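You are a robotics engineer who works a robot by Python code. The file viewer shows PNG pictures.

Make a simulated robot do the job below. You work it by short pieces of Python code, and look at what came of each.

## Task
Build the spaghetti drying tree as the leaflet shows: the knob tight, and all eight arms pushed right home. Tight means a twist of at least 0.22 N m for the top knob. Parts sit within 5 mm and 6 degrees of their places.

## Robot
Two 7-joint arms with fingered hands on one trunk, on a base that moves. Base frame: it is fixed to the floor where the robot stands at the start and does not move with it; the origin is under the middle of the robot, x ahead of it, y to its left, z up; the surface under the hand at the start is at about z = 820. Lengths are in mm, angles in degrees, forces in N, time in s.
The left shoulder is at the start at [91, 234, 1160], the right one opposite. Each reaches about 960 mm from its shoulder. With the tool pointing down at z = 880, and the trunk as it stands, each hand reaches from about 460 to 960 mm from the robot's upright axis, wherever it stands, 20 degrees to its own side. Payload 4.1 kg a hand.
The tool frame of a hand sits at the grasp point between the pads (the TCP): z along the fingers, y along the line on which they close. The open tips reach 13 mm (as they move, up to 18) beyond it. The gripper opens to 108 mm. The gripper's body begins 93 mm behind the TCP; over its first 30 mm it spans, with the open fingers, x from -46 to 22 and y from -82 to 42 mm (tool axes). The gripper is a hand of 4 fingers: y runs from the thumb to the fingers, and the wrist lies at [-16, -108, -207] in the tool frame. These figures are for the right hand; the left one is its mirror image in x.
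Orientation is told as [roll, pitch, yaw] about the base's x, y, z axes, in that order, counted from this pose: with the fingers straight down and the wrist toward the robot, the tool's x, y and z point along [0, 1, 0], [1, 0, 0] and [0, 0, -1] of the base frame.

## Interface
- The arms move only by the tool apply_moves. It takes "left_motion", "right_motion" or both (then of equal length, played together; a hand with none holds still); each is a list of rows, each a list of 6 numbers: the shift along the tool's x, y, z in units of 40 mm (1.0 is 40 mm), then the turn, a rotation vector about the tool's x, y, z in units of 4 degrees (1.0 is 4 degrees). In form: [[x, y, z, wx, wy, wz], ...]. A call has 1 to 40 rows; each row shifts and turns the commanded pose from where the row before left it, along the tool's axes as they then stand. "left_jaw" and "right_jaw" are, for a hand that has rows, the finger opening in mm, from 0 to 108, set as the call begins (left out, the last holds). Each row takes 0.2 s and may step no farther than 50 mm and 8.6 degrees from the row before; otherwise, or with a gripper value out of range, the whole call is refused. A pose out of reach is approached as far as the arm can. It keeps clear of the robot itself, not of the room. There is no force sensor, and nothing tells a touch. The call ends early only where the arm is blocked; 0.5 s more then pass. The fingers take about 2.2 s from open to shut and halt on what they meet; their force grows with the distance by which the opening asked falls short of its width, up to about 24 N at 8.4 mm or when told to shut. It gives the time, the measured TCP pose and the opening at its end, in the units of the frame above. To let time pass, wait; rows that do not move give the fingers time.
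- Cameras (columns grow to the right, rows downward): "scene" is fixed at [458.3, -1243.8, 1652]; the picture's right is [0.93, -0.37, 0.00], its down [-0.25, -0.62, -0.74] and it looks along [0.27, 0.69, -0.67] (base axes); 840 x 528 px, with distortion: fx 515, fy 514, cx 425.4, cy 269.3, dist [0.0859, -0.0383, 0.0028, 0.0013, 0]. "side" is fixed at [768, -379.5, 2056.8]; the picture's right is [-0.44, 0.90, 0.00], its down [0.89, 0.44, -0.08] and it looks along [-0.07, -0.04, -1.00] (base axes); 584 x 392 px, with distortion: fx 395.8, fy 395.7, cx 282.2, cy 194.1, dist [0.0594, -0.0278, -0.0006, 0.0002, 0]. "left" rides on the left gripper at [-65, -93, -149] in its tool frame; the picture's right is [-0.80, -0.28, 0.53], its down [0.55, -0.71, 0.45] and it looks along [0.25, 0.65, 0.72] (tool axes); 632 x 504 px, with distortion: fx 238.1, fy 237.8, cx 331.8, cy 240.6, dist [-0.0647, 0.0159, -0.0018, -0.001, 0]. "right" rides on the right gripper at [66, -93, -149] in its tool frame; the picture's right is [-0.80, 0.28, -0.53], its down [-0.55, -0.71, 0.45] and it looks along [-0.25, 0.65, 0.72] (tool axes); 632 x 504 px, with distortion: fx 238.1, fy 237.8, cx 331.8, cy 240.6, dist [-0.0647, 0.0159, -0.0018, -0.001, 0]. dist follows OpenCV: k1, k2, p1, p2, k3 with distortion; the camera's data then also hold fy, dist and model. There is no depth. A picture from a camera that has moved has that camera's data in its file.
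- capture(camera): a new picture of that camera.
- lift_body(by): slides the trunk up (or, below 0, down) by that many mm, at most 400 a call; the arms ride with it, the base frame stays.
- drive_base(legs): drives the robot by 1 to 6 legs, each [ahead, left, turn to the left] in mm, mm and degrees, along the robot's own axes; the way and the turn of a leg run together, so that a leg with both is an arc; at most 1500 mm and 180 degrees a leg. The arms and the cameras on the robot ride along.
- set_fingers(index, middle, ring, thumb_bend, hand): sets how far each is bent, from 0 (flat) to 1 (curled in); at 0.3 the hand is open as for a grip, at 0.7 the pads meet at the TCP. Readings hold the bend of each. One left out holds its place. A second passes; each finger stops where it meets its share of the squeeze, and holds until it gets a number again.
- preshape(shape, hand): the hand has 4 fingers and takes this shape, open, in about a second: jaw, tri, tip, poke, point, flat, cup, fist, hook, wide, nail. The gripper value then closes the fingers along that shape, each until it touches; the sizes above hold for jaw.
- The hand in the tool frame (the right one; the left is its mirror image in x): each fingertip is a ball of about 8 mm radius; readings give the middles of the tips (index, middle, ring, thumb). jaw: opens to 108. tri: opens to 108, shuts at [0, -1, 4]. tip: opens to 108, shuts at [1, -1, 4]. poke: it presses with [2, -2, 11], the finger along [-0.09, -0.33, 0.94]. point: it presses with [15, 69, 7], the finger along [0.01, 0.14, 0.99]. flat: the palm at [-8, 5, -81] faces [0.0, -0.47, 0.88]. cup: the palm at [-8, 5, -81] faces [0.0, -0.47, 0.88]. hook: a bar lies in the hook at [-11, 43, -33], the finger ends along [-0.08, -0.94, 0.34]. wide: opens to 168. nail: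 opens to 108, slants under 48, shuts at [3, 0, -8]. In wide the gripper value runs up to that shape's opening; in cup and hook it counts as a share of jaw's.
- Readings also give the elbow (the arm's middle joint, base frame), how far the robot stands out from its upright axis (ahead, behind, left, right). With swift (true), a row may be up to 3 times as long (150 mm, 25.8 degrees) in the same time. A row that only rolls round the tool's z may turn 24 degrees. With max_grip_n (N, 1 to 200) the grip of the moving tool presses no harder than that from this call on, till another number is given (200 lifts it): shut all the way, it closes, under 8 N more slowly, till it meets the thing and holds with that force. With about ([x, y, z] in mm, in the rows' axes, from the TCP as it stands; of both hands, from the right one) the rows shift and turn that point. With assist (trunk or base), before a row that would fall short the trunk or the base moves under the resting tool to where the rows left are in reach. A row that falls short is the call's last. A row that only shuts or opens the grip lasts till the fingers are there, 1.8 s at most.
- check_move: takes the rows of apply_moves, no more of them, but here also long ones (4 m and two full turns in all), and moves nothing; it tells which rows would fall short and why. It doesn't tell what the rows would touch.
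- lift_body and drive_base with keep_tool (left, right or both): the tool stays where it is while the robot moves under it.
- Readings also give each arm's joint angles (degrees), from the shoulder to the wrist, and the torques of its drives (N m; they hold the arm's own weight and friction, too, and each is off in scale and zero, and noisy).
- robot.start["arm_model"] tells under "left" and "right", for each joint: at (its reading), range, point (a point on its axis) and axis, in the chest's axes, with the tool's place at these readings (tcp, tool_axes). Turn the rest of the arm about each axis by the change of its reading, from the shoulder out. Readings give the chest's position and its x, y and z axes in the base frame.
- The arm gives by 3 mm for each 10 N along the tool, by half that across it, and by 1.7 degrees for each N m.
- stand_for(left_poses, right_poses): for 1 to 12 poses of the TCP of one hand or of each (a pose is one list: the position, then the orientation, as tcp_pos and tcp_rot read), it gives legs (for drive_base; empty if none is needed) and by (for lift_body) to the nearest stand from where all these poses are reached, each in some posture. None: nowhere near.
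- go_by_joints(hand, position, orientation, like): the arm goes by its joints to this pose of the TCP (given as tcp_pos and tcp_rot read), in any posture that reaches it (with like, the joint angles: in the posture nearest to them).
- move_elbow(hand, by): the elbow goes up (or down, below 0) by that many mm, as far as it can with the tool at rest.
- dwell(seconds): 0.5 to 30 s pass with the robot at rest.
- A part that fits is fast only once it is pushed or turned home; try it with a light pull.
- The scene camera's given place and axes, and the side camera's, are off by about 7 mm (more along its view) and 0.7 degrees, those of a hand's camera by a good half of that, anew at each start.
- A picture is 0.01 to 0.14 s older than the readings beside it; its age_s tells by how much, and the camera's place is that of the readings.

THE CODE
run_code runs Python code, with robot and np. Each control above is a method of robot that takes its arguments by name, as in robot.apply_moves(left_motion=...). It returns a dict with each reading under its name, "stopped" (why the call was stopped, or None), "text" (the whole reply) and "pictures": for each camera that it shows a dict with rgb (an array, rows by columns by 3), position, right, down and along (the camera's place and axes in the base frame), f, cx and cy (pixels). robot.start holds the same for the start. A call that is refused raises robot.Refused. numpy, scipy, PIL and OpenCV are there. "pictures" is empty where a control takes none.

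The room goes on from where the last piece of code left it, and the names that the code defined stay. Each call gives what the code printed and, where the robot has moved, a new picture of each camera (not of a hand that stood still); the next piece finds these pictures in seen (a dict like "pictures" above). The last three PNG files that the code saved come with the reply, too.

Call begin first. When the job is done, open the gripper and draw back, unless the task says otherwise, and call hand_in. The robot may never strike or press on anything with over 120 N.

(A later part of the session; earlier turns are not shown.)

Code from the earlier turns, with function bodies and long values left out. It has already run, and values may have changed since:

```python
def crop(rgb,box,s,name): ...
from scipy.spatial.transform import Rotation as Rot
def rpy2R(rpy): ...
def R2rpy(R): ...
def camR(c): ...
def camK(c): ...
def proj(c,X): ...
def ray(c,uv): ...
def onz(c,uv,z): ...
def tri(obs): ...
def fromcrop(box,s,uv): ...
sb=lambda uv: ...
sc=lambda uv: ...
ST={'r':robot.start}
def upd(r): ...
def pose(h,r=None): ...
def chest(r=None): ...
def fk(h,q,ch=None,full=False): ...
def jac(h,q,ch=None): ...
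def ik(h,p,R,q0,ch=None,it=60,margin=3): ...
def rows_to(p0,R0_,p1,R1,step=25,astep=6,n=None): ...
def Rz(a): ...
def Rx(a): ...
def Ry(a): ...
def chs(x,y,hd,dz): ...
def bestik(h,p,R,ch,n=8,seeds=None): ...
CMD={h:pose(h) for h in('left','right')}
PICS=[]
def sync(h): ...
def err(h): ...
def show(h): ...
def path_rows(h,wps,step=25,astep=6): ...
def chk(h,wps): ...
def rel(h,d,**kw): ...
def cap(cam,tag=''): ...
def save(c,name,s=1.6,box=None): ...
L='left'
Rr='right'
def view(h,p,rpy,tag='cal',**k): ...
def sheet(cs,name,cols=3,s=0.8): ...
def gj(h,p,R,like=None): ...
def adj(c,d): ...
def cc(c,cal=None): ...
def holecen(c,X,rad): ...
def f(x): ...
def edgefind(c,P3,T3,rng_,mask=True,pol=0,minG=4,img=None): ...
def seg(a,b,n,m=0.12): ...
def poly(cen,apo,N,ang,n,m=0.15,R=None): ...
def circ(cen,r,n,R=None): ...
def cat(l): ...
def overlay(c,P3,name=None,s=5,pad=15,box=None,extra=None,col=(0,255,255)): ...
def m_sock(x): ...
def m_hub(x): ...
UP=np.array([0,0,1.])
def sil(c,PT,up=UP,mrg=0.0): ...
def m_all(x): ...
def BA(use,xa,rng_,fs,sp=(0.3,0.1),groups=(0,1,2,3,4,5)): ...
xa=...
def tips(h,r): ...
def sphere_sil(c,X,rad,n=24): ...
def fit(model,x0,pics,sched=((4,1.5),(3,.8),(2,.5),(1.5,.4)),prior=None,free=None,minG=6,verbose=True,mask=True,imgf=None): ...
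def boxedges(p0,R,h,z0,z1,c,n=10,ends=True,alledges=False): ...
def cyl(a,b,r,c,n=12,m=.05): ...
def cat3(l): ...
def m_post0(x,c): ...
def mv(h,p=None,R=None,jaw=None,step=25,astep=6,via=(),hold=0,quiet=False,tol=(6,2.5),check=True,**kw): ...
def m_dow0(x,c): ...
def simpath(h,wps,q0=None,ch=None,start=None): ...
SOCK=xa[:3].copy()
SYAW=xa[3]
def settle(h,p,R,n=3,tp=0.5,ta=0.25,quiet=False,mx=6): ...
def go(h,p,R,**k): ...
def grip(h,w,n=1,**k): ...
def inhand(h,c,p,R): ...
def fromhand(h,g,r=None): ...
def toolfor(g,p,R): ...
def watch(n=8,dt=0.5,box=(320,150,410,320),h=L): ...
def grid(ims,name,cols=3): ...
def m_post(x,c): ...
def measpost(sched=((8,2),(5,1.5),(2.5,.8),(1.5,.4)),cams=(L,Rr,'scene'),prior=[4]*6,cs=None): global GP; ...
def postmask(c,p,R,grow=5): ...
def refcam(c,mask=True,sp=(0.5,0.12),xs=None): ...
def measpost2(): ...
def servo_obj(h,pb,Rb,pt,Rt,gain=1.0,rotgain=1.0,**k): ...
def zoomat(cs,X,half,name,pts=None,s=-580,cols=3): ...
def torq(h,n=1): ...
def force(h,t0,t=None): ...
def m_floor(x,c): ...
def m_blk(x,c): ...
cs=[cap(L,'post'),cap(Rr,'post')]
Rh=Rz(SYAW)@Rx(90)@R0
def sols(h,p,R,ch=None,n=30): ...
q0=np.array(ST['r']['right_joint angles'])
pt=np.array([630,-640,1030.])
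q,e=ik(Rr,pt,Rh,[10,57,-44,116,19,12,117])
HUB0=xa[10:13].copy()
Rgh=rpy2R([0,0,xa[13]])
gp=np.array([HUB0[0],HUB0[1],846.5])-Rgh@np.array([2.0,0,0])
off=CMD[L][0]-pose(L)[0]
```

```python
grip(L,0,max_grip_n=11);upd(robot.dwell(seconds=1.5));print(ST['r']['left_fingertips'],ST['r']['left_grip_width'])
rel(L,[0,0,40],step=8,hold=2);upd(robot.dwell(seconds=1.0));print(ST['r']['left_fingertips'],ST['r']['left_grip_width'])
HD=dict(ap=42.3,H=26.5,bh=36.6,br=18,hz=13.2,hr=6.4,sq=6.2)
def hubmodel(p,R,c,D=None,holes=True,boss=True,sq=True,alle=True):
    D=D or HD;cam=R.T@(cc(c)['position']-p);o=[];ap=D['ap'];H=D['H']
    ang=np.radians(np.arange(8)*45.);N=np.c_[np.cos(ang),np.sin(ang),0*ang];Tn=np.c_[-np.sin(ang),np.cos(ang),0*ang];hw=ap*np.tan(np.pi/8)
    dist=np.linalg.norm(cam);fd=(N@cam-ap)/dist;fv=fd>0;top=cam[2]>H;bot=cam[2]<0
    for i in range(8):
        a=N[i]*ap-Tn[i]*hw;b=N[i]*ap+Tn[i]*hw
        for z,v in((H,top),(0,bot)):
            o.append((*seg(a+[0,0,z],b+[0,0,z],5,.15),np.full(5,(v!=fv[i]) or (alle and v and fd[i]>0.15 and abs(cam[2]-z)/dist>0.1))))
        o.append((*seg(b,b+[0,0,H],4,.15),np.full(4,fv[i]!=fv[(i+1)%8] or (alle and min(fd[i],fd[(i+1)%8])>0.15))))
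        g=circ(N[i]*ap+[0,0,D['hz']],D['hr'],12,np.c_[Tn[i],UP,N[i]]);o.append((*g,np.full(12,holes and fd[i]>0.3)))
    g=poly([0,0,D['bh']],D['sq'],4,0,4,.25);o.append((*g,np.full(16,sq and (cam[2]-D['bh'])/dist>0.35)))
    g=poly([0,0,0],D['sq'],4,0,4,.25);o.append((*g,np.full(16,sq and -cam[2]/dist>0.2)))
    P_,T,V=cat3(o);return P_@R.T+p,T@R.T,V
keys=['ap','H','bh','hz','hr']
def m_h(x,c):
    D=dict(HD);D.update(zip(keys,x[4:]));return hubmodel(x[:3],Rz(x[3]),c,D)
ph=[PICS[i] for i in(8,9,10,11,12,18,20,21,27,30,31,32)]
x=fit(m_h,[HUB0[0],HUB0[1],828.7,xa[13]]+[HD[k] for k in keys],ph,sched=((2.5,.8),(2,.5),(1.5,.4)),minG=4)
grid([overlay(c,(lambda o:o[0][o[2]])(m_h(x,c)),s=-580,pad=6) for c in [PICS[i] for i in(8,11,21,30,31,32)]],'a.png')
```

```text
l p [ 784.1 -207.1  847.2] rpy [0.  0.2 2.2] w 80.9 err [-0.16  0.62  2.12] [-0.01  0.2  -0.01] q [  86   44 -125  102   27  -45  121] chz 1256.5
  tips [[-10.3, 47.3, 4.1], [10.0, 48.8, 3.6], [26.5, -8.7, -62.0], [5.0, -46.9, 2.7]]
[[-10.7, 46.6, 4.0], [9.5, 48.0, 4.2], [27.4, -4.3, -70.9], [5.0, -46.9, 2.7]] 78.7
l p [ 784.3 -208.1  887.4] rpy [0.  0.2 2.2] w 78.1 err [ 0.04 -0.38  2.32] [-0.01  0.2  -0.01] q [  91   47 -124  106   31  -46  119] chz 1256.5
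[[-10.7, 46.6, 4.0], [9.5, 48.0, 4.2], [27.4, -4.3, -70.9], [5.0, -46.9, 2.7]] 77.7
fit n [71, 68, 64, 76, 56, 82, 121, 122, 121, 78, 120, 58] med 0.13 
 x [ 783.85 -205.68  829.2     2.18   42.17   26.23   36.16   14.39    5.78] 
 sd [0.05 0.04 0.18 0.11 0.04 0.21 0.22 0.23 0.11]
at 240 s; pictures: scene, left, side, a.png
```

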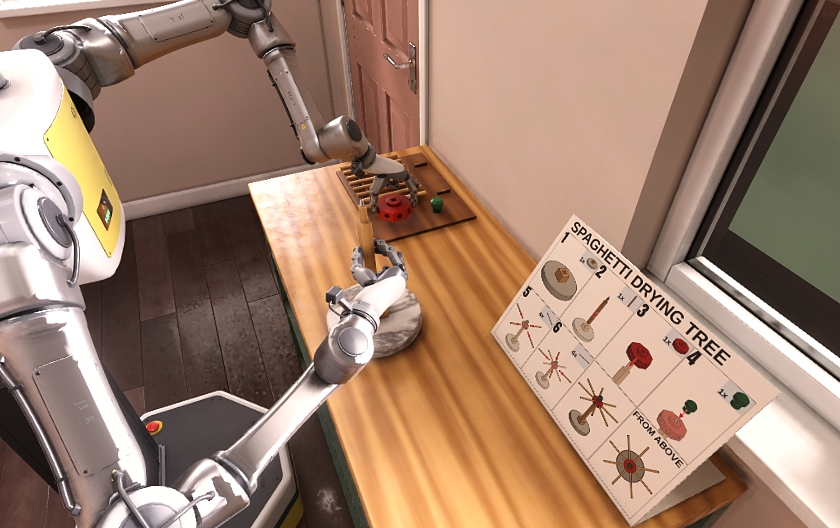

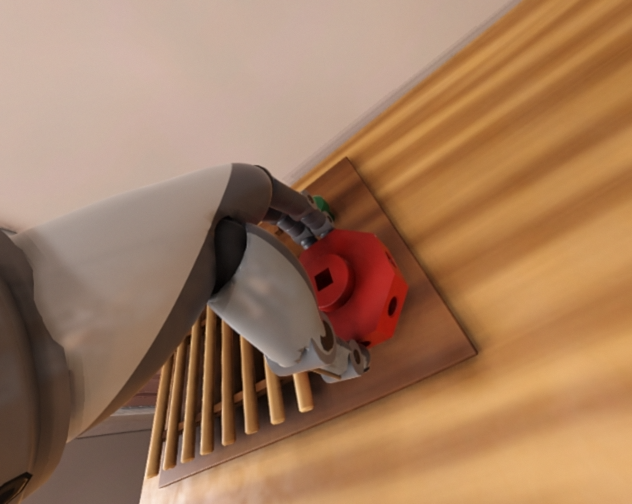

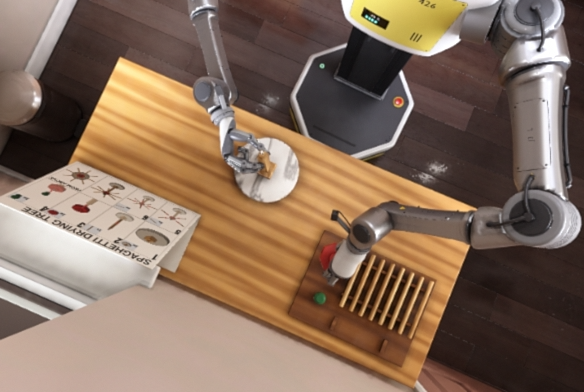

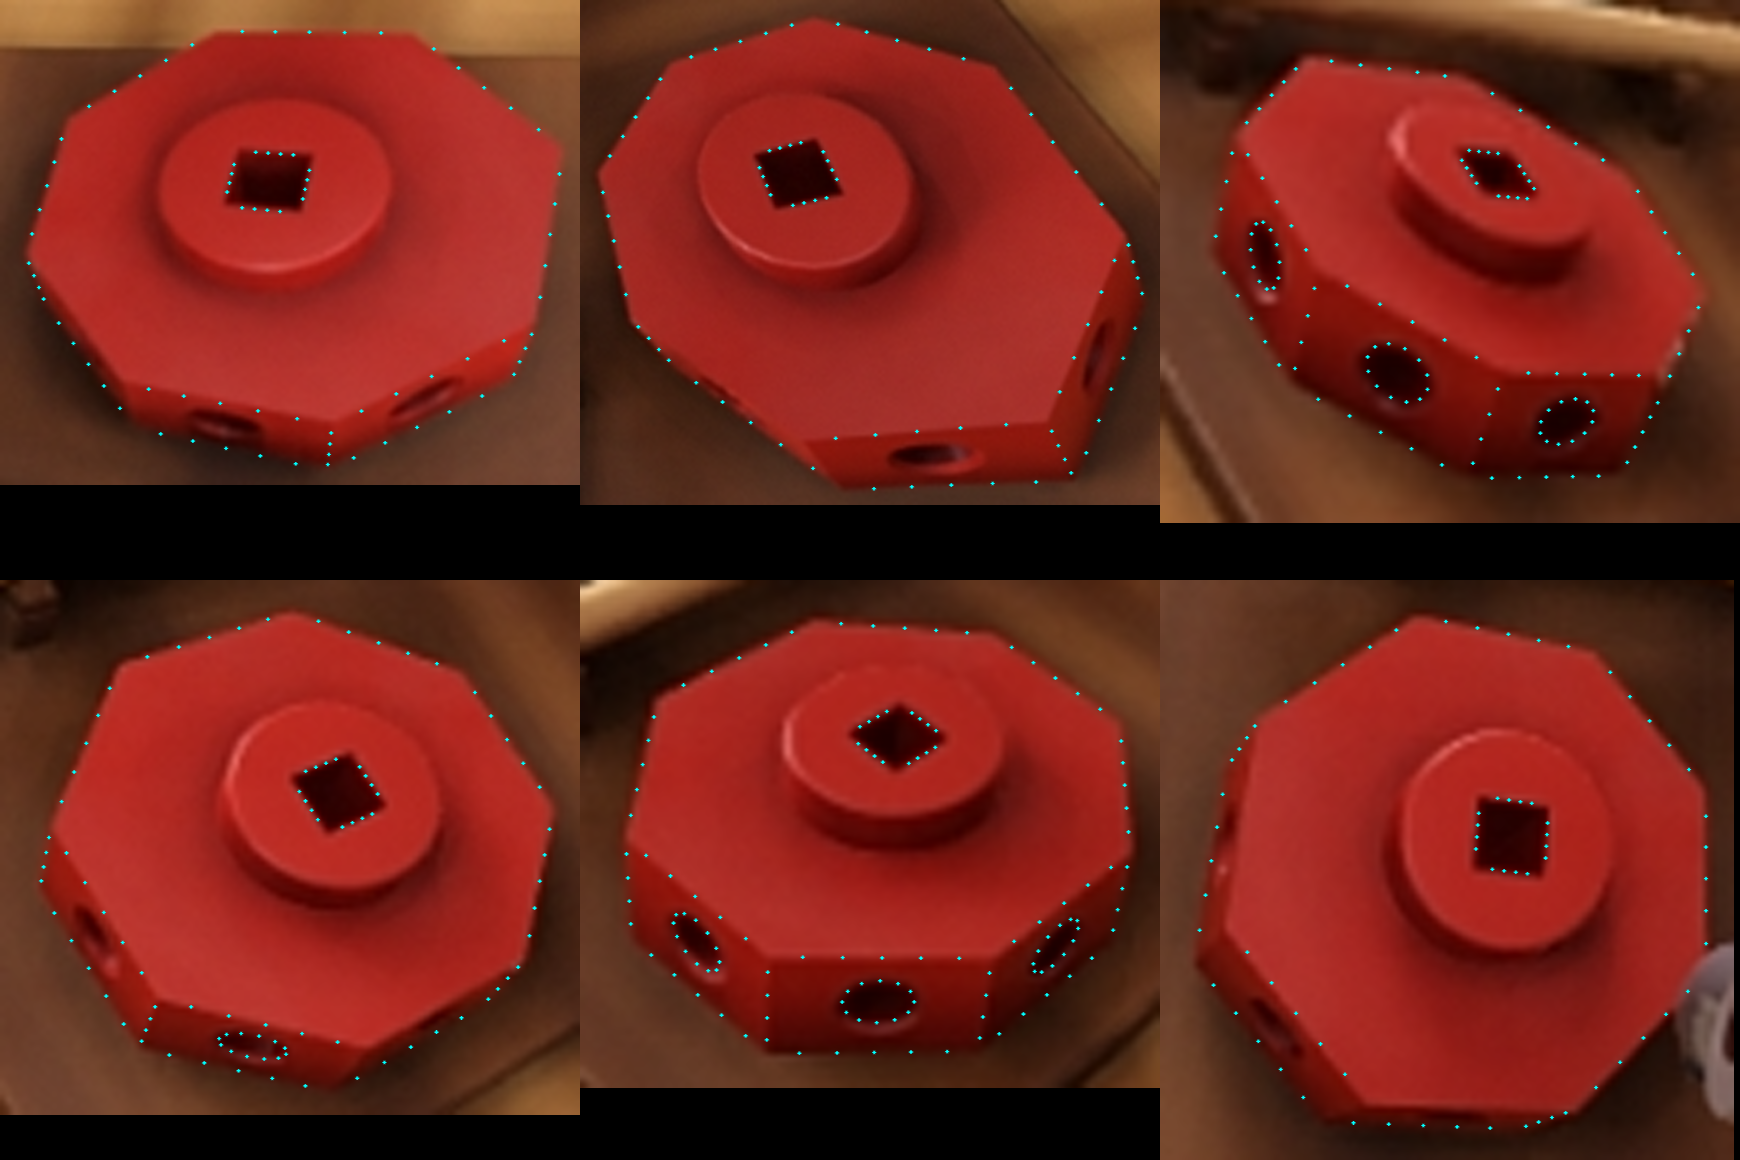

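```python
HD.update(ap=42.15,H=26.1,bh=36.1,hz=13.1,hr=6.6)
GH=(pose(L)[1].T@(np.array([HUB0[0],HUB0[1],829.2+40.2])-pose(L)[0]),pose(L)[1].T@Rz(xa[13]))
Rd=rpy2R([0,0,SYAW-90])
w=[((770,-250,1100),rpy2R([0,0,-30])),((720,-360,1190),rpy2R([0,0,-70])),((SOCK[0],SOCK[1],1185),Rd)]
simpath(L,w)
mv(L,*w[2],via=w[:2],step=20,astep=4,hold=2);print(ST['r']['left_elbow'])
ST['alle']=False
def m_ph(x,c):
    # x[0:6] hub pose, x[6:12] post pose (shoulder)
    Rh_=Rot.from_rotvec(np.radians(x[3:6])).as_matrix()@ST['Rhub'];Rp=Rot.from_rotvec(np.radians(x[9:12])).as_matrix()@Rz(SYAW)
    h=hubmodel(x[:3],Rh_,c,holes=False)
    b=boxedges(x[6:9],Rp,10.95,-200,0,c,20,alledges=True);t=boxedges(x[6:9],Rp,5.9,1,34,c,8,alledges=True);t[2][32:44]=False
    s=cyl(x[6:9]+Rp[:,2]*37,x[6:9]+Rp[:,2]*46,2.5,c,3)
    o=cat3([b,t,s]);cam=cc(c)['position']
    # hide post points behind the hub
    lo=(o[0]-x[:3])@Rh_;lc=(cam-x[:3])@Rh_;hid=np.zeros(len(lo),bool)
    for tt in np.linspace(0,0.6,40):
        q=lo+(lc-lo)*tt;hid|=(np.hypot(q[:,0],q[:,1])<47)&(q[:,2]>-1.5)&(q[:,2]<28)
    return cat3([h,(o[0],o[1],o[2]&~hid)])
PS=np.array([SOCK[0],SOCK[1],1088,0,0,0.])
def meashub(sched=((5,2),(3,1),(2,.5),(1.5,.4)),cams=(L,Rr),pr=3):
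    global GH,PS
    upd(robot.dwell(seconds=0.5));cs=[cap(k,'hub') for k in cams]
    p,ST['Rhub']=fromhand(L,GH)
    x=fit(m_ph,np.r_[p,0,0,0,PS],cs,sched=sched,prior=[pr]*6+[2,2,1.5,.7,.7,.7],minG=4,verbose=False)
    R=Rot.from_rotvec(np.radians(x[3:6])).as_matrix()@ST['Rhub'];GH=inhand(L,cs[0],x[:3],R);PS=x[6:].copy()
    Rp=Rot.from_rotvec(np.radians(x[9:12])).as_matrix()@Rz(SYAW);top=x[6:9]+Rp[:,2]*34
    zoomat(cs,x[:3],75,'a.png',pts=lambda c:(lambda o:o[0][o[2]])(m_ph(x,c)),s=-880)
    print('hub-tenontop',x[:3]-top,'hub rpy',Rot.from_matrix(R).as_euler('xyz',degrees=True),'post',PS,'inhand',GH[0],'sd',ST['sd'],[len(m[0]) for m in ST['ms']])
    return x[:3],R,top,Rp
ph_,Rh_,top,Rp=meashub()
```

```text
[ 770. -250. 1100.] q [ 123.   52. -136.  114.   57.  -17.   82.] err 0 margin 11 elbow [ 480.   14. 1501.] wrist [ 684. -182. 1307.]
[ 720. -360. 1190.] q [ 118.   51. -102.  106.  121.  -35.   -3.] err 0 margin 6 elbow [ 493.    8. 1486.] wrist [ 698. -253. 1397.]
[ 636. -509. 1185.] q [117.  36. -92. 103. 124. -37.  -9.] err 0 margin 38 elbow [ 526.  -92. 1477.] wrist [ 651. -400. 1392.]
l p [ 635.8 -508.8 1185.5] rpy [ -0.1  -0.1 -89.6] w 77.7 err [ 0.15 -0.29  0.5 ] [-0.1   0.1  -0.06] q [116  37 -90 104 121 -38  -7] chz 1256.3
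[529.1, -80.9, 1471.0]
hub-tenontop [ 4.45  1.85 46.58] hub rpy [ -0.47  -0.05 -88.83] post [ 633.17 -508.34 1091.23   -0.65   -0.57    0.43] inhand [ 1.43 -2.53 13.89] sd [0.15 0.27 0.16 0.2  0.23 0.32 0.2  0.38 0.23 0.18 0.11 0.47] [64, 133]
at 248 s; pictures: scene, left, side, a.png
```

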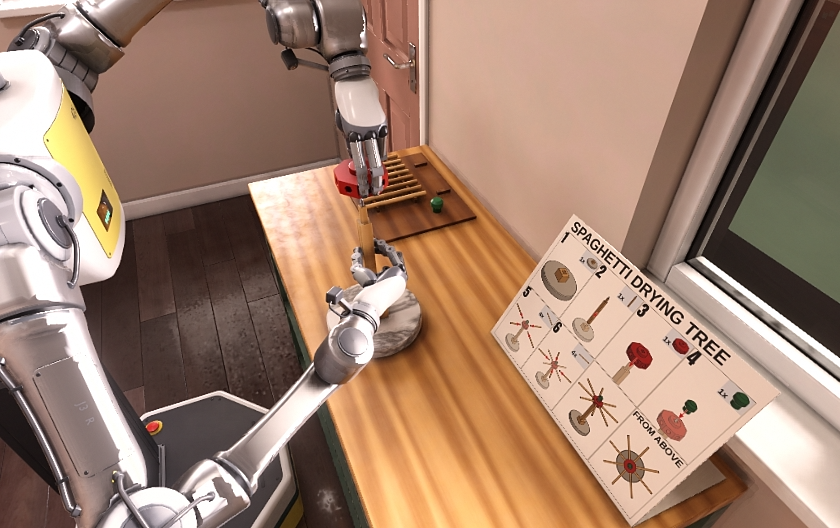

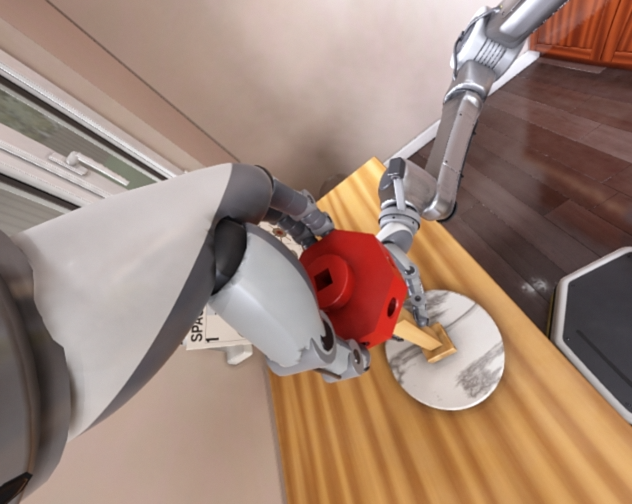

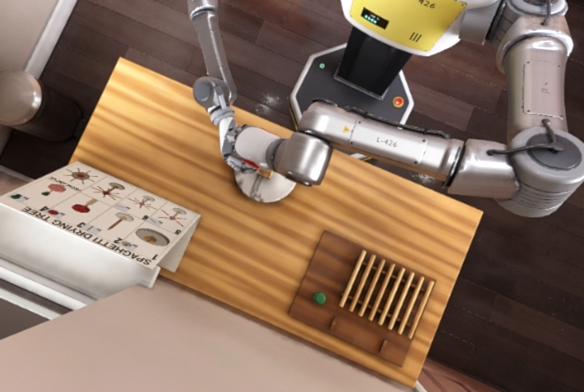

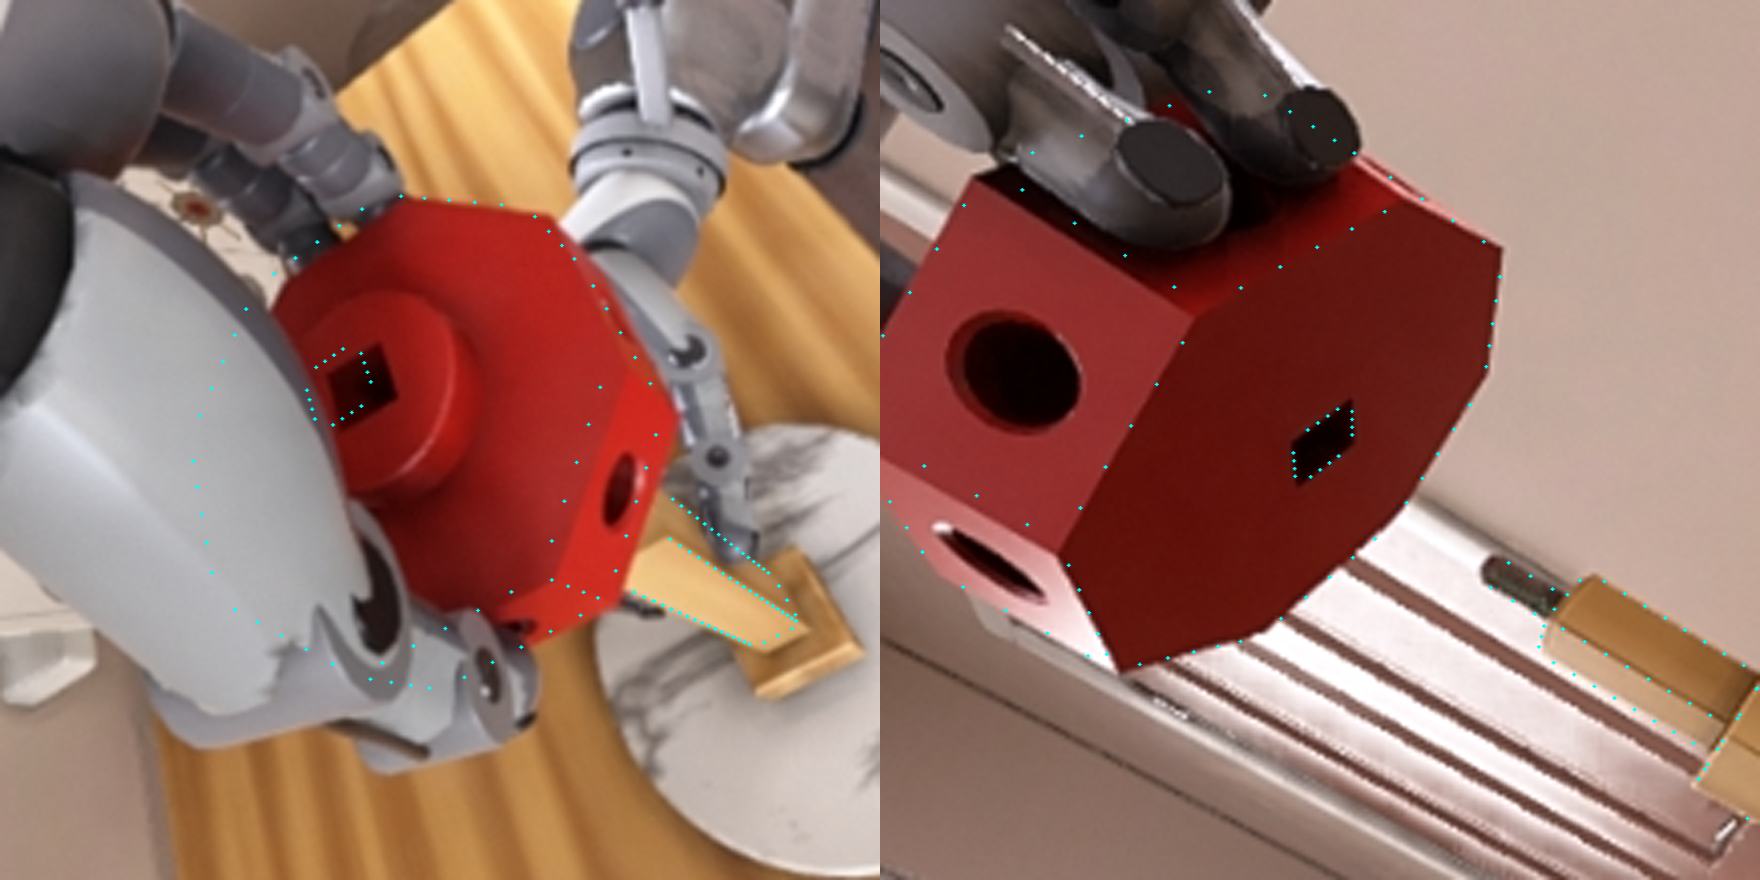

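```python
def score(model,x,cs,minG=5):
    n=0
    for c in cs:
        o=model(x,c);ok,uv,nn,b=edgefind(c,o[0],o[1],1.5,minG=minG,mask=c.get('mask',True));ok&=o[2]
        e=((proj(cc(c),o[0])-uv)*nn).sum(1);n+=np.exp(-(e[ok]/0.6)**2).sum()
    return n
def m_hubonly(x,c):
    return hubmodel(x[:3],Rot.from_rotvec(np.radians(x[3:6])).as_matrix()@ST['Rhub'],c,holes=False)
cs=PICS[-2:];p,ST['Rhub']=fromhand(L,GH);res=[]
for ry in(-8,-4,0,4):
    for dx in(-3,0):
        x=fit(m_hubonly,np.r_[p+[dx,0,0],0,ry,0],cs,sched=((5,2),(3,1),(2,.5)),prior=[5]*6,minG=4,verbose=False);res.append((score(m_hubonly,x,cs),x));print(res[-1])
x=max(res,key=lambda a:a[0])[1]
GH=inhand(L,cs[0],x[:3],Rot.from_rotvec(np.radians(x[3:6])).as_matrix()@ST['Rhub'])
ph_,Rh_,top,Rp=meashub(sched=((2.5,.8),(2,.5),(1.5,.4)))
```

```text
(np.float64(25.67259375098252), array([ 635.2 , -505.97, 1171.6 ,   -2.36,   -3.97,    1.3 ]))
(np.float64(32.99742299737625), array([ 636.93, -505.08, 1171.77,   -0.93,   -1.87,   -0.69]))
(np.float64(34.923036513813784), array([ 636.44, -505.65, 1171.71,   -1.43,   -1.55,   -0.35]))
(np.float64(70.9358309369427), array([ 636.49, -507.46, 1171.08,    0.39,   -0.15,   -2.33]))
(np.float64(70.4839139262263), array([ 636.58, -507.16, 1171.23,    0.36,   -0.11,   -2.3 ]))
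(np.float64(72.11326709422491), array([ 636.47, -507.54, 1171.04,    0.44,   -0.16,   -2.35]))
(np.float64(70.32512543830799), array([ 636.56, -507.18, 1171.2 ,    0.35,   -0.1 ,   -2.28]))
(np.float64(71.91232604339635), array([ 636.43, -507.59, 1171.01,    0.5 ,   -0.14,   -2.38]))
hub-tenontop [ 3.5  -0.   45.56] hub rpy [ -0.29   0.48 -91.25] post [ 633.2  -508.2  1091.37   -0.77   -0.53    0.67] inhand [ 0.61 -0.8  14.67] sd [0.11 0.27 0.15 0.17 0.17 0.21 0.19 0.36 0.2  0.17 0.1  0.47] [61, 146]
at 248 s; pictures: scene, side, a.png
```

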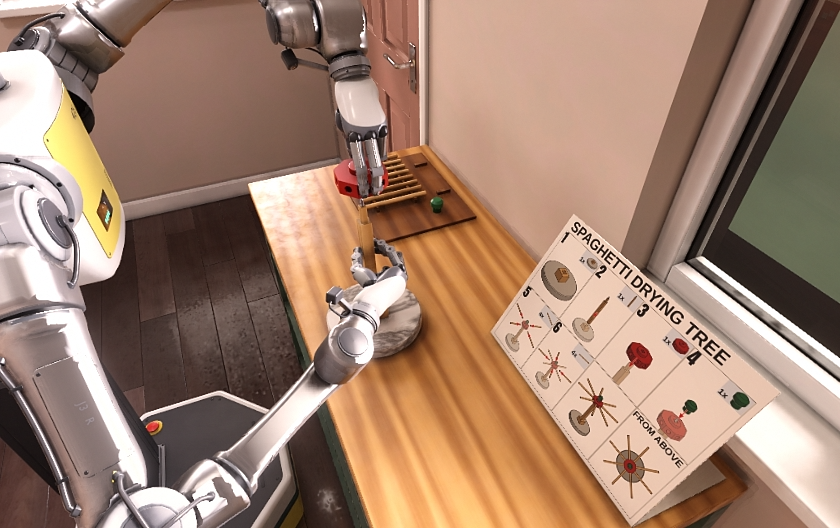

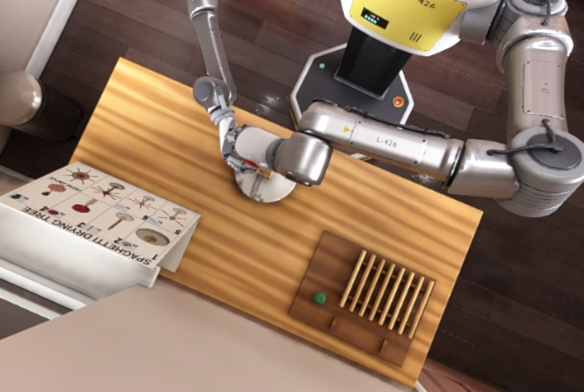

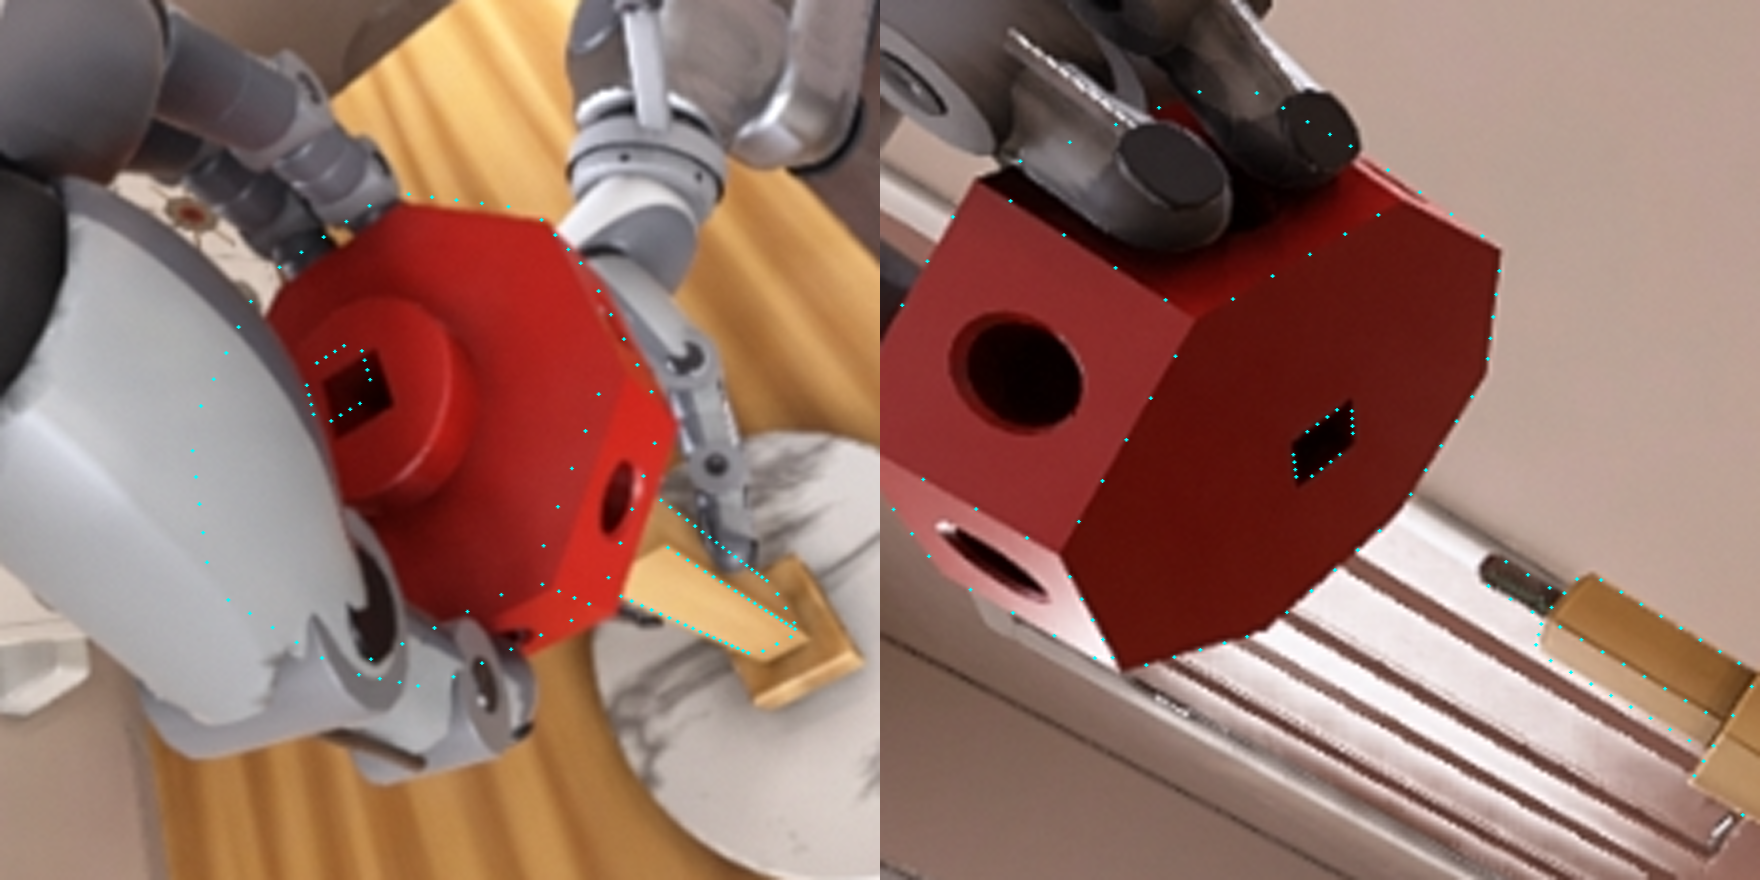

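```python
cs=PICS[-2:]
p,ST['Rhub']=fromhand(L,GH)
for c in cs:
    x=fit(m_hubonly,np.r_[p-[0,0,3.5*(c['cam']==L)],0,0,0],[c],sched=((4,2),(3,1),(2,.5),(1.5,.4)),prior=[5]*6,minG=4);print(c['cam'],score(m_hubonly,x,[c]),Rot.from_matrix(Rot.from_rotvec(np.radians(x[3:6])).as_matrix()@ST['Rhub']).as_euler('xyz',degrees=True))
    print(' cam pos in tool',pose(c['cam'],c['r'])[1].T@(c['position']-pose(c['cam'],c['r'])[0]),c['age_s'])
def basepts(c):
    return cat([poly(SOCK,11.3,4,SYAW,6),poly(SOCK,23.4,4,SYAW,8),poly([*SOCK[:2],850.4],24.2,4,SYAW,8),circ(xa[6:9],xa[9],90)])[0]
zoomat(cs,SOCK-[0,0,30],105,'a.png',pts=basepts,s=-880)
```

```text
fit n [27] med 0.11 
 x [ 635.2  -506.53 1166.99   -0.19    0.37    0.13] 
 sd [0.28 0.69 1.15 1.34 1.38 0.67]
left 23.09421014255717 [ -0.65   0.28 -91.13]
 cam pos in tool [ -66.22  -95.46 -148.62] 0.029
fit n [79] med 0.09 
 x [ 636.47 -507.45 1171.07   -0.06    0.05    0.06] 
 sd [0.15 0.36 0.2  0.18 0.17 0.21]
right 70.74239032205115 [ -0.34   0.42 -91.19]
 cam pos in tool [  66.56  -93.81 -150.08] 0.045
at 248 s; pictures: a.png
```

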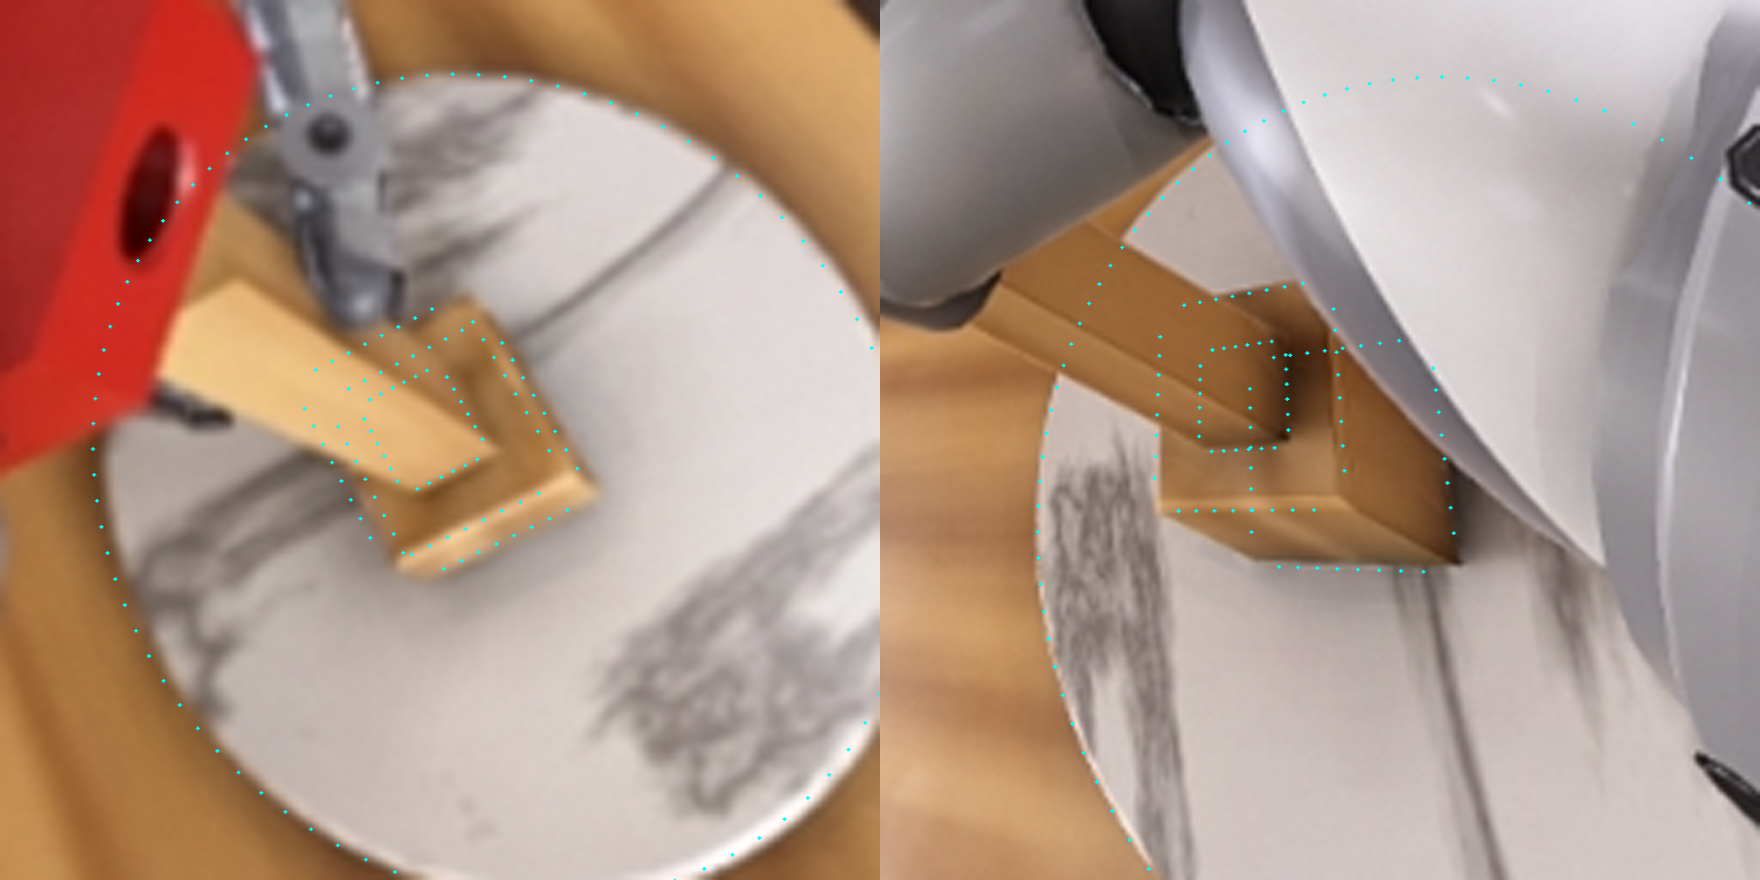

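```python
for h in(L,Rr):
    R_0=None
    for c in PICS:
        if c['cam']!=h or (c['id']>38 and c['id']<len(PICS)-12 and c['id']%4>1): continue
        p,R=pose(h,c['r']);M=camR(c)@R
        if R_0 is None: R_0=M
        print(c['id'],h[0],R.T@(c['position']-p),np.degrees(Rot.from_matrix(M@R_0.T).as_rotvec()),c['r']['chest position'],c['r']['robot x, y, heading'])
```

```text
2 l [ -63.9   -93.25 -148.15] [0. 0. 0.] [106.0, -360.6, 1142.6] [103.1, -362.0, -0.2]
4 l [ -63.5   -92.85 -149.55] [ 0.09 -0.03  0.04] [106.6, -360.4, 1139.4] [103.0, -362.0, -0.2]
5 l [ -65.5   -94.45 -150.05] [-0.07  0.01  0.02] [106.5, -360.6, 1139.4] [103.0, -362.0, -0.2]
6 l [ -63.    -94.61 -149.18] [ 0.07  0.03 -0.01] [107.8, -360.0, 1140.9] [103.0, -362.0, -0.2]
7 l [ -63.72  -92.75 -149.63] [ 0.1   0.07 -0.09] [107.2, -359.7, 1136.3] [103.0, -362.0, -0.2]
8 l [ -64.94  -93.52 -148.53] [ 0.11 -0.05 -0.04] [108.6, -361.1, 1145.0] [103.0, -362.0, -0.2]
9 l [ -64.55  -95.72 -148.3 ] [0.04 0.09 0.  ] [108.2, -360.4, 1142.2] [103.0, -362.0, -0.2]
10 l [ -65.79  -94.45 -149.55] [-0.02  0.06 -0.07] [107.4, -360.4, 1141.6] [103.0, -362.0, -0.2]
11 l [ -63.21  -93.01 -147.52] [ 0.03  0.2  -0.04] [105.9, -362.2, 1142.8] [103.0, -362.0, -0.2]
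12 l [ -65.29  -94.28 -149.04] [ 0.12 -0.01 -0.13] [107.5, -360.5, 1144.7] [103.0, -362.0, -0.2]
13 l [ -64.8   -92.31 -150.19] [-0.08  0.05 -0.05] [108.4, -362.0, 1142.9] [103.0, -362.0, -0.2]
14 l [ -64.84  -93.17 -150.55] [-0.05  0.05  0.04] [108.4, -362.0, 1143.3] [103.0, -362.0, -0.2]
15 l [ -65.35  -94.17 -151.05] [-0.02 -0.1  -0.05] [108.8, -361.7, 1145.4] [103.0, -362.0, -0.2]
16 l [ -64.9   -92.96 -150.37] [0.06 0.04 0.04] [105.8, -361.8, 1144.3] [103.0, -362.0, -0.2]
17 l [ -64.29  -92.38 -150.35] [-0.07 -0.05  0.08] [107.4, -361.9, 1143.6] [103.0, -362.0, -0.2]
33 l [ -65.77  -92.82 -147.7 ] [ 0.03  0.05 -0.07] [108.9, -359.7, 1154.5] [103.0, -362.0, -0.2]
34 l [ -64.56  -94.77 -148.16] [ 0.15 -0.   -0.  ] [108.3, -360.1, 1146.7] [103.0, -362.0, -0.2]
35 l [ -64.74  -94.22 -149.59] [-0.08  0.04 -0.07] [108.4, -359.7, 1145.7] [103.0, -362.0, -0.2]
36 l [ -64.05  -93.91 -150.08] [ 0.09 -0.   -0.02] [108.4, -360.4, 1147.3] [103.0, -362.0, -0.2]
37 l [ -63.76  -92.87 -150.15] [ 0.05 -0.13 -0.01] [108.5, -360.3, 1147.3] [103.0, -362.0, -0.2]
38 l [ -67.3   -92.57 -150.43] [ 0.02  0.09 -0.04] [107.8, -361.2, 1146.2] [103.0, -362.0, -0.2]
41 l [ -67.3   -92.57 -150.43] [ 0.02  0.09 -0.04] [107.8, -361.2, 1146.2] [103.0, -362.0, -0.2]
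44 l [ -67.04  -92.68 -150.53] [-0.02  0.05 -0.09] [107.8, -361.2, 1146.2] [103.0, -362.0, -0.2]
64 l [ -66.81  -94.   -149.71] [0.07 0.03 0.1 ] [107.2, -361.1, 1255.1] [103.0, -362.0, -0.2]
68 l [ -67.11  -95.16 -148.83] [-0.02  0.21 -0.05] [107.2, -361.1, 1255.1] [103.0, -362.0, -0.2]
72 l [ -66.5   -93.87 -149.25] [ 0.03  0.13 -0.13] [107.2, -361.1, 1255.1] [103.0, -362.0, -0.2]
76 l [ -66.8   -93.37 -149.45] [ 0.05  0.1  -0.12] [107.1, -361.1, 1255.1] [103.0, -362.0, -0.2]
80 l [ -65.11  -93.99 -149.3 ] [-0.02  0.11 -0.05] [107.2, -361.1, 1255.0] [103.0, -362.0, -0.2]
84 l [ -65.75  -92.85 -149.31] [-0.13  0.11 -0.06] [106.7, -361.7, 1256.3] [103.0, -362.0, -0.2]
88 l [ -67.03  -92.38 -150.92] [0.15 0.07 0.12] [106.0, -361.6, 1256.7] [103.0, -362.0, -0.2]
92 l [ -65.19  -93.2  -150.01] [-0.01 -0.08 -0.07] [106.6, -362.2, 1256.6] [103.0, -362.0, -0.2]
96 l [ -66.56  -93.08 -150.27] [ 0.13 -0.05  0.01] [106.6, -362.2, 1256.6] [103.0, -362.0, -0.2]
98 l [ -63.55  -93.24 -148.93] [-0.04  0.04  0.11] [105.8, -362.2, 1256.6] [103.0, -362.0, -0.2]
100 l [ -67.04  -93.63 -149.29] [-0.09  0.02  0.04] [107.9, -361.2, 1256.9] [103.0, -362.0, -0.2]
103 l [ -63.47  -93.83 -149.47] [-0.02 -0.03  0.14] [108.9, -360.4, 1255.0] [103.0, -362.0, -0.2]
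104 l [ -66.22  -95.46 -148.52] [ 0.09 -0.   -0.07] [107.7, -362.4, 1256.3] [103.0, -362.0, -0.2]
106 l [ -66.22  -95.46 -148.62] [ 0.09 -0.   -0.07] [107.7, -362.4, 1256.3] [103.0, -362.0, -0.2]
3 r [  65.36  -95.32 -149.55] [0. 0. 0.] [106.0, -360.6, 1142.6] [103.1, -362.0, -0.2]
18 r [  65.16  -94.71 -146.36] [-0.07  0.05  0.14] [107.4, -359.6, 1144.4] [103.0, -362.0, -0.2]
19 r [  65.84  -92.71 -149.41] [-0.08  0.19  0.24] [108.6, -358.5, 1142.4] [103.0, -362.0, -0.2]
20 r [  66.97  -93.8  -148.33] [-0.07  0.08  0.3 ] [108.5, -358.5, 1142.4] [103.0, -362.0, -0.2]
21 r [  64.1   -94.29 -149.92] [-0.03  0.03  0.17] [107.8, -358.9, 1143.3] [103.0, -362.0, -0.2]
22 r [  64.29  -95.15 -149.72] [-0.08  0.16  0.22] [107.4, -359.0, 1143.6] [103.0, -362.0, -0.2]
23 r [  65.37  -92.79 -150.31] [-0.05  0.06  0.2 ] [107.8, -358.9, 1143.4] [103.0, -362.0, -0.2]
24 r [  65.24  -92.82 -150.19] [-0.06  0.06  0.18] [107.9, -358.9, 1143.4] [103.0, -362.0, -0.2]
25 r [  65.42  -93.16 -148.33] [-0.11  0.09  0.09] [107.4, -359.1, 1143.8] [103.0, -362.0, -0.2]
26 r [  64.12  -93.53 -149.76] [-0.01  0.08  0.3 ] [107.0, -359.2, 1144.6] [103.0, -362.0, -0.2]
27 r [  65.57  -92.34 -147.92] [-0.06  0.2   0.21] [108.0, -359.0, 1145.2] [103.0, -362.0, -0.2]
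28 r [  67.    -94.18 -148.43] [0.07 0.1  0.32] [108.1, -358.9, 1145.1] [103.0, -362.0, -0.2]
29 r [  66.79  -91.96 -147.92] [-0.14  0.01  0.29] [107.3, -360.7, 1143.5] [103.0, -362.0, -0.2]
30 r [  65.8   -92.78 -148.02] [0.02 0.04 0.21] [108.6, -358.6, 1141.0] [103.0, -362.0, -0.2]
31 r [  65.82  -92.75 -148.89] [-0.03  0.04  0.11] [109.0, -359.2, 1143.1] [103.0, -362.0, -0.2]
32 r [  65.09  -94.76 -150.27] [-0.1   0.29  0.19] [108.5, -358.4, 1142.1] [103.0, -362.0, -0.2]
45 r [  64.34  -94.04 -148.91] [-0.13  0.22  0.17] [107.8, -361.2, 1146.2] [103.0, -362.0, -0.2]
48 r [  64.2   -94.03 -148.9 ] [-0.13  0.22  0.17] [107.8, -361.2, 1146.2] [103.0, -362.0, -0.2]
60 r [  64.2   -94.03 -148.9 ] [-0.13  0.22  0.17] [107.8, -361.2, 1146.2] [103.0, -362.0, -0.2]
65 r [  66.11  -92.99 -149.48] [-0.14 -0.04  0.03] [107.2, -361.1, 1255.1] [103.0, -362.0, -0.2]
69 r [  65.94  -92.99 -149.62] [-0.14  0.01  0.1 ] [107.2, -361.1, 1255.1] [103.0, -362.0, -0.2]
73 r [  66.    -93.05 -149.56] [-0.14  0.01  0.1 ] [107.2, -361.1, 1255.1] [103.0, -362.0, -0.2]
77 r [  65.96  -93.13 -149.6 ] [-0.14  0.01  0.1 ] [107.1, -361.1, 1255.1] [103.0, -362.0, -0.2]
81 r [  65.94  -92.99 -149.62] [-0.14  0.01  0.1 ] [107.2, -361.1, 1255.0] [103.0, -362.0, -0.2]
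85 r [  66.06  -92.86 -149.72] [-0.06  0.03  0.07] [106.7, -361.7, 1256.3] [103.0, -362.0, -0.2]
89 r [  66.    -92.86 -149.65] [-0.09  0.03  0.08] [106.0, -361.6, 1256.7] [103.0, -362.0, -0.2]
93 r [  67.38  -93.19 -149.84] [-0.06  0.02  0.19] [106.6, -362.2, 1256.6] [103.0, -362.0, -0.2]
97 r [  67.45  -93.24 -149.79] [-0.05  0.02  0.19] [106.6, -362.2, 1256.6] [103.0, -362.0, -0.2]
99 r [  67.55  -92.97 -149.91] [0.03 0.04 0.16] [105.8, -362.2, 1256.6] [103.0, -362.0, -0.2]
101 r [  67.38  -93.19 -149.84] [-0.05  0.02  0.19] [107.9, -361.2, 1256.9] [103.0, -362.0, -0.2]
102 r [  64.76  -92.96 -150.63] [-0.02  0.15  0.11] [108.9, -360.4, 1255.0] [103.0, -362.0, -0.2]
105 r [  66.56  -93.81 -149.98] [-0.04  0.14  0.27] [107.7, -362.4, 1256.3] [103.0, -362.0, -0.2]
107 r [  66.56  -93.81 -150.08] [-0.04  0.13  0.27] [107.7, -362.4, 1256.3] [103.0, -362.0, -0.2]
at 248 s; pictures: none, as the robot has not moved
```

```python
def withcam(model,nx,cs):
    idx={c['id']:i for i,c in enumerate(cs)}
    def m(x,c):
        o=model(x[:nx],c);d=x[nx+6*idx[c['id']]:][:6];cam=cc(c)['position'];R=Rot.from_rotvec(np.radians(d[3:])).as_matrix()
        return ((o[0]-cam)@R.T+cam-d[:3],o[1]@R.T)+tuple(o[2:])
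    return m
def hide_by_prism(P_,cam,p,R,rad,z0,z1,n=40,tmax=0.7):
    lo=(P_-p)@R;lc=(cam-p)@R;tt=np.linspace(0.01,tmax,n)[:,None,None];q=lo[None]+(lc-lo)[None]*tt
    return ((np.hypot(q[...,0],q[...,1])<rad)&(q[...,2]>z0)&(q[...,2]<z1)).any(0)
def basemodel(b,c):
    """b: x,y,yaw of the base"""
    S_=np.array([b[0],b[1],SOCK[2]]);cam=cc(c)['position']
    g1=poly(S_,xa[5],4,b[2],8);g2=poly([b[0],b[1],850.4],24.2,4,b[2],8);g3=circ([b[0]+xa[6]-SOCK[0],b[1]+xa[7]-SOCK[1],xa[8]],xa[9],72)
    o=cat3([(*g1,sil(c,g1,mrg=.03)),(*g2,~sil(c,g2,mrg=-.12)),(*g3,sil(c,g3,mrg=.03))])
    h=hide_by_prism(o[0],cam,S_,np.eye(3),17,0,240,60,.9);h[-72:]|=hide_by_prism(o[0][-72:],cam,S_,np.eye(3),35,-36,2,30,.4)
    return o[0],o[1],o[2]&~h
BASE=np.array([SOCK[0],SOCK[1],SYAW])
def postpose(t,b=None):
    """t: tilt x, tilt y, yaw, dx, dy, dz -> shoulder, R"""
    b=BASE if b is None else b
    Rp=Rot.from_rotvec(np.radians(t[:3])).as_matrix()@Rz(b[2]);return np.array([b[0]+t[3],b[1]+t[4],868+t[5]])+Rp[:,2]*220,Rp
def postmodel(sh,Rp,c,tenon=True):
    o=[boxedges(sh,Rp,10.95,-200,0,c,20,alledges=True)]
    o[0][2][80:92]=False
    if tenon:
        t=boxedges(sh,Rp,5.9,1,34,c,8,alledges=True);t[2][32:44]=False
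        o+=[t,cyl(sh+Rp[:,2]*37,sh+Rp[:,2]*46,2.5,c,3)]
    return cat3(o)
def m_ph(x,c):
    Rh_=Rot.from_rotvec(np.radians(x[3:6])).as_matrix()@ST['Rhub'];sh,Rp=postpose(x[6:12])
    o=cat3([postmodel(sh,Rp,c),basemodel(BASE,c)])
    hid=hide_by_prism(o[0],cc(c)['position'],x[:3],Rh_,46,-0.5,28,60)
    return cat3([hubmodel(x[:3],Rh_,c,holes=False),(o[0],o[1],o[2]&~hid)])
PT=np.zeros(6);DC={L:np.zeros(6),Rr:np.array([0,0,-3.,0,0,0])}
def tcp_cam(h,c):
    R=pose(h,c['r'])[1];return np.array(c['position'])-R@np.array([-65.2 if h==L else 65.7,-93.5,-149.5]),R
def inhand(h,c,p,R):
    pt,Rt=tcp_cam(h,c);return Rt.T@(p-pt),Rt.T@R
def fromcam(h,c,g):
    pt,Rt=tcp_cam(h,c);return pt+Rt@g[0],Rt@g[1]
def meashub(sched=((4,1.5),(3,1),(2,.5),(1.5,.4)),cams=(L,Rr),pr=3,half=75):
    global GH,PT
    upd(robot.dwell(seconds=0.5));cs=[cap(k,'hub') for k in cams]
    p,ST['Rhub']=fromcam(L,cs[0],GH);m=withcam(m_ph,12,cs)
    x=fit(m,np.r_[p,0,0,0,PT[:3],0,0,0,np.concatenate([DC[k] for k in cams])],cs,sched=sched,prior=[pr]*6+[1,1,.7,.3,.3,.7]+[2,2,2,.15,.15,.15]*len(cs),minG=4,verbose=False)
    R=Rot.from_rotvec(np.radians(x[3:6])).as_matrix()@ST['Rhub'];GH=inhand(L,cs[0],x[:3],R);PT=x[6:12].copy()
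    for i,k in enumerate(cams): DC[k]=np.r_[x[12+6*i:15+6*i],0,0,0]
    sh,Rp=postpose(PT);top=sh+Rp[:,2]*34
    zoomat(cs,x[:3],half,'a.png',pts=lambda c:(lambda o:o[0][o[2]])(m(x,c)),s=-880)
    print('hub-tenontop',x[:3]-top,'hub rpy',Rot.from_matrix(R).as_euler('xyz',degrees=True),'post',PT,'sh',sh,'inhand',GH[0],'cam',x[12:],[len(m[0]) for m in ST['ms']])
    return x[:3],R,top,Rp
GH=inhand(L,cs[0],np.array([635.5,-507,1167.5]),Rz(-91.2))
ph_,Rh_,top,Rp=meashub();ph_,Rh_,top,Rp=meashub(half=110)
```

```text
hub-tenontop [ 3.48 -0.13 45.61] hub rpy [ -0.34   0.5  -91.17] post [-0.47 -0.57  0.35 -0.07 -0.01  0.84] sh [ 633.39 -506.74 1088.82] inhand [ 1.8   0.   16.29] cam [ 1.16  0.19  1.21  0.1   0.09  0.03  0.08  1.08 -2.87 -0.13 -0.07 -0.04] [136, 178]
hub-tenontop [ 3.48 -0.14 45.64] hub rpy [ -0.4    0.49 -91.15] post [-0.5  -0.54  0.57 -0.08  0.    0.9 ] sh [ 633.49 -506.61 1088.88] inhand [ 2.08 -0.25 16.18] cam [ 1.39  0.34  1.31  0.12  0.06  0.04  0.15  1.14 -2.74 -0.12 -0.09 -0.04] [135, 179]
at 249 s; pictures: scene, side, a.png
```

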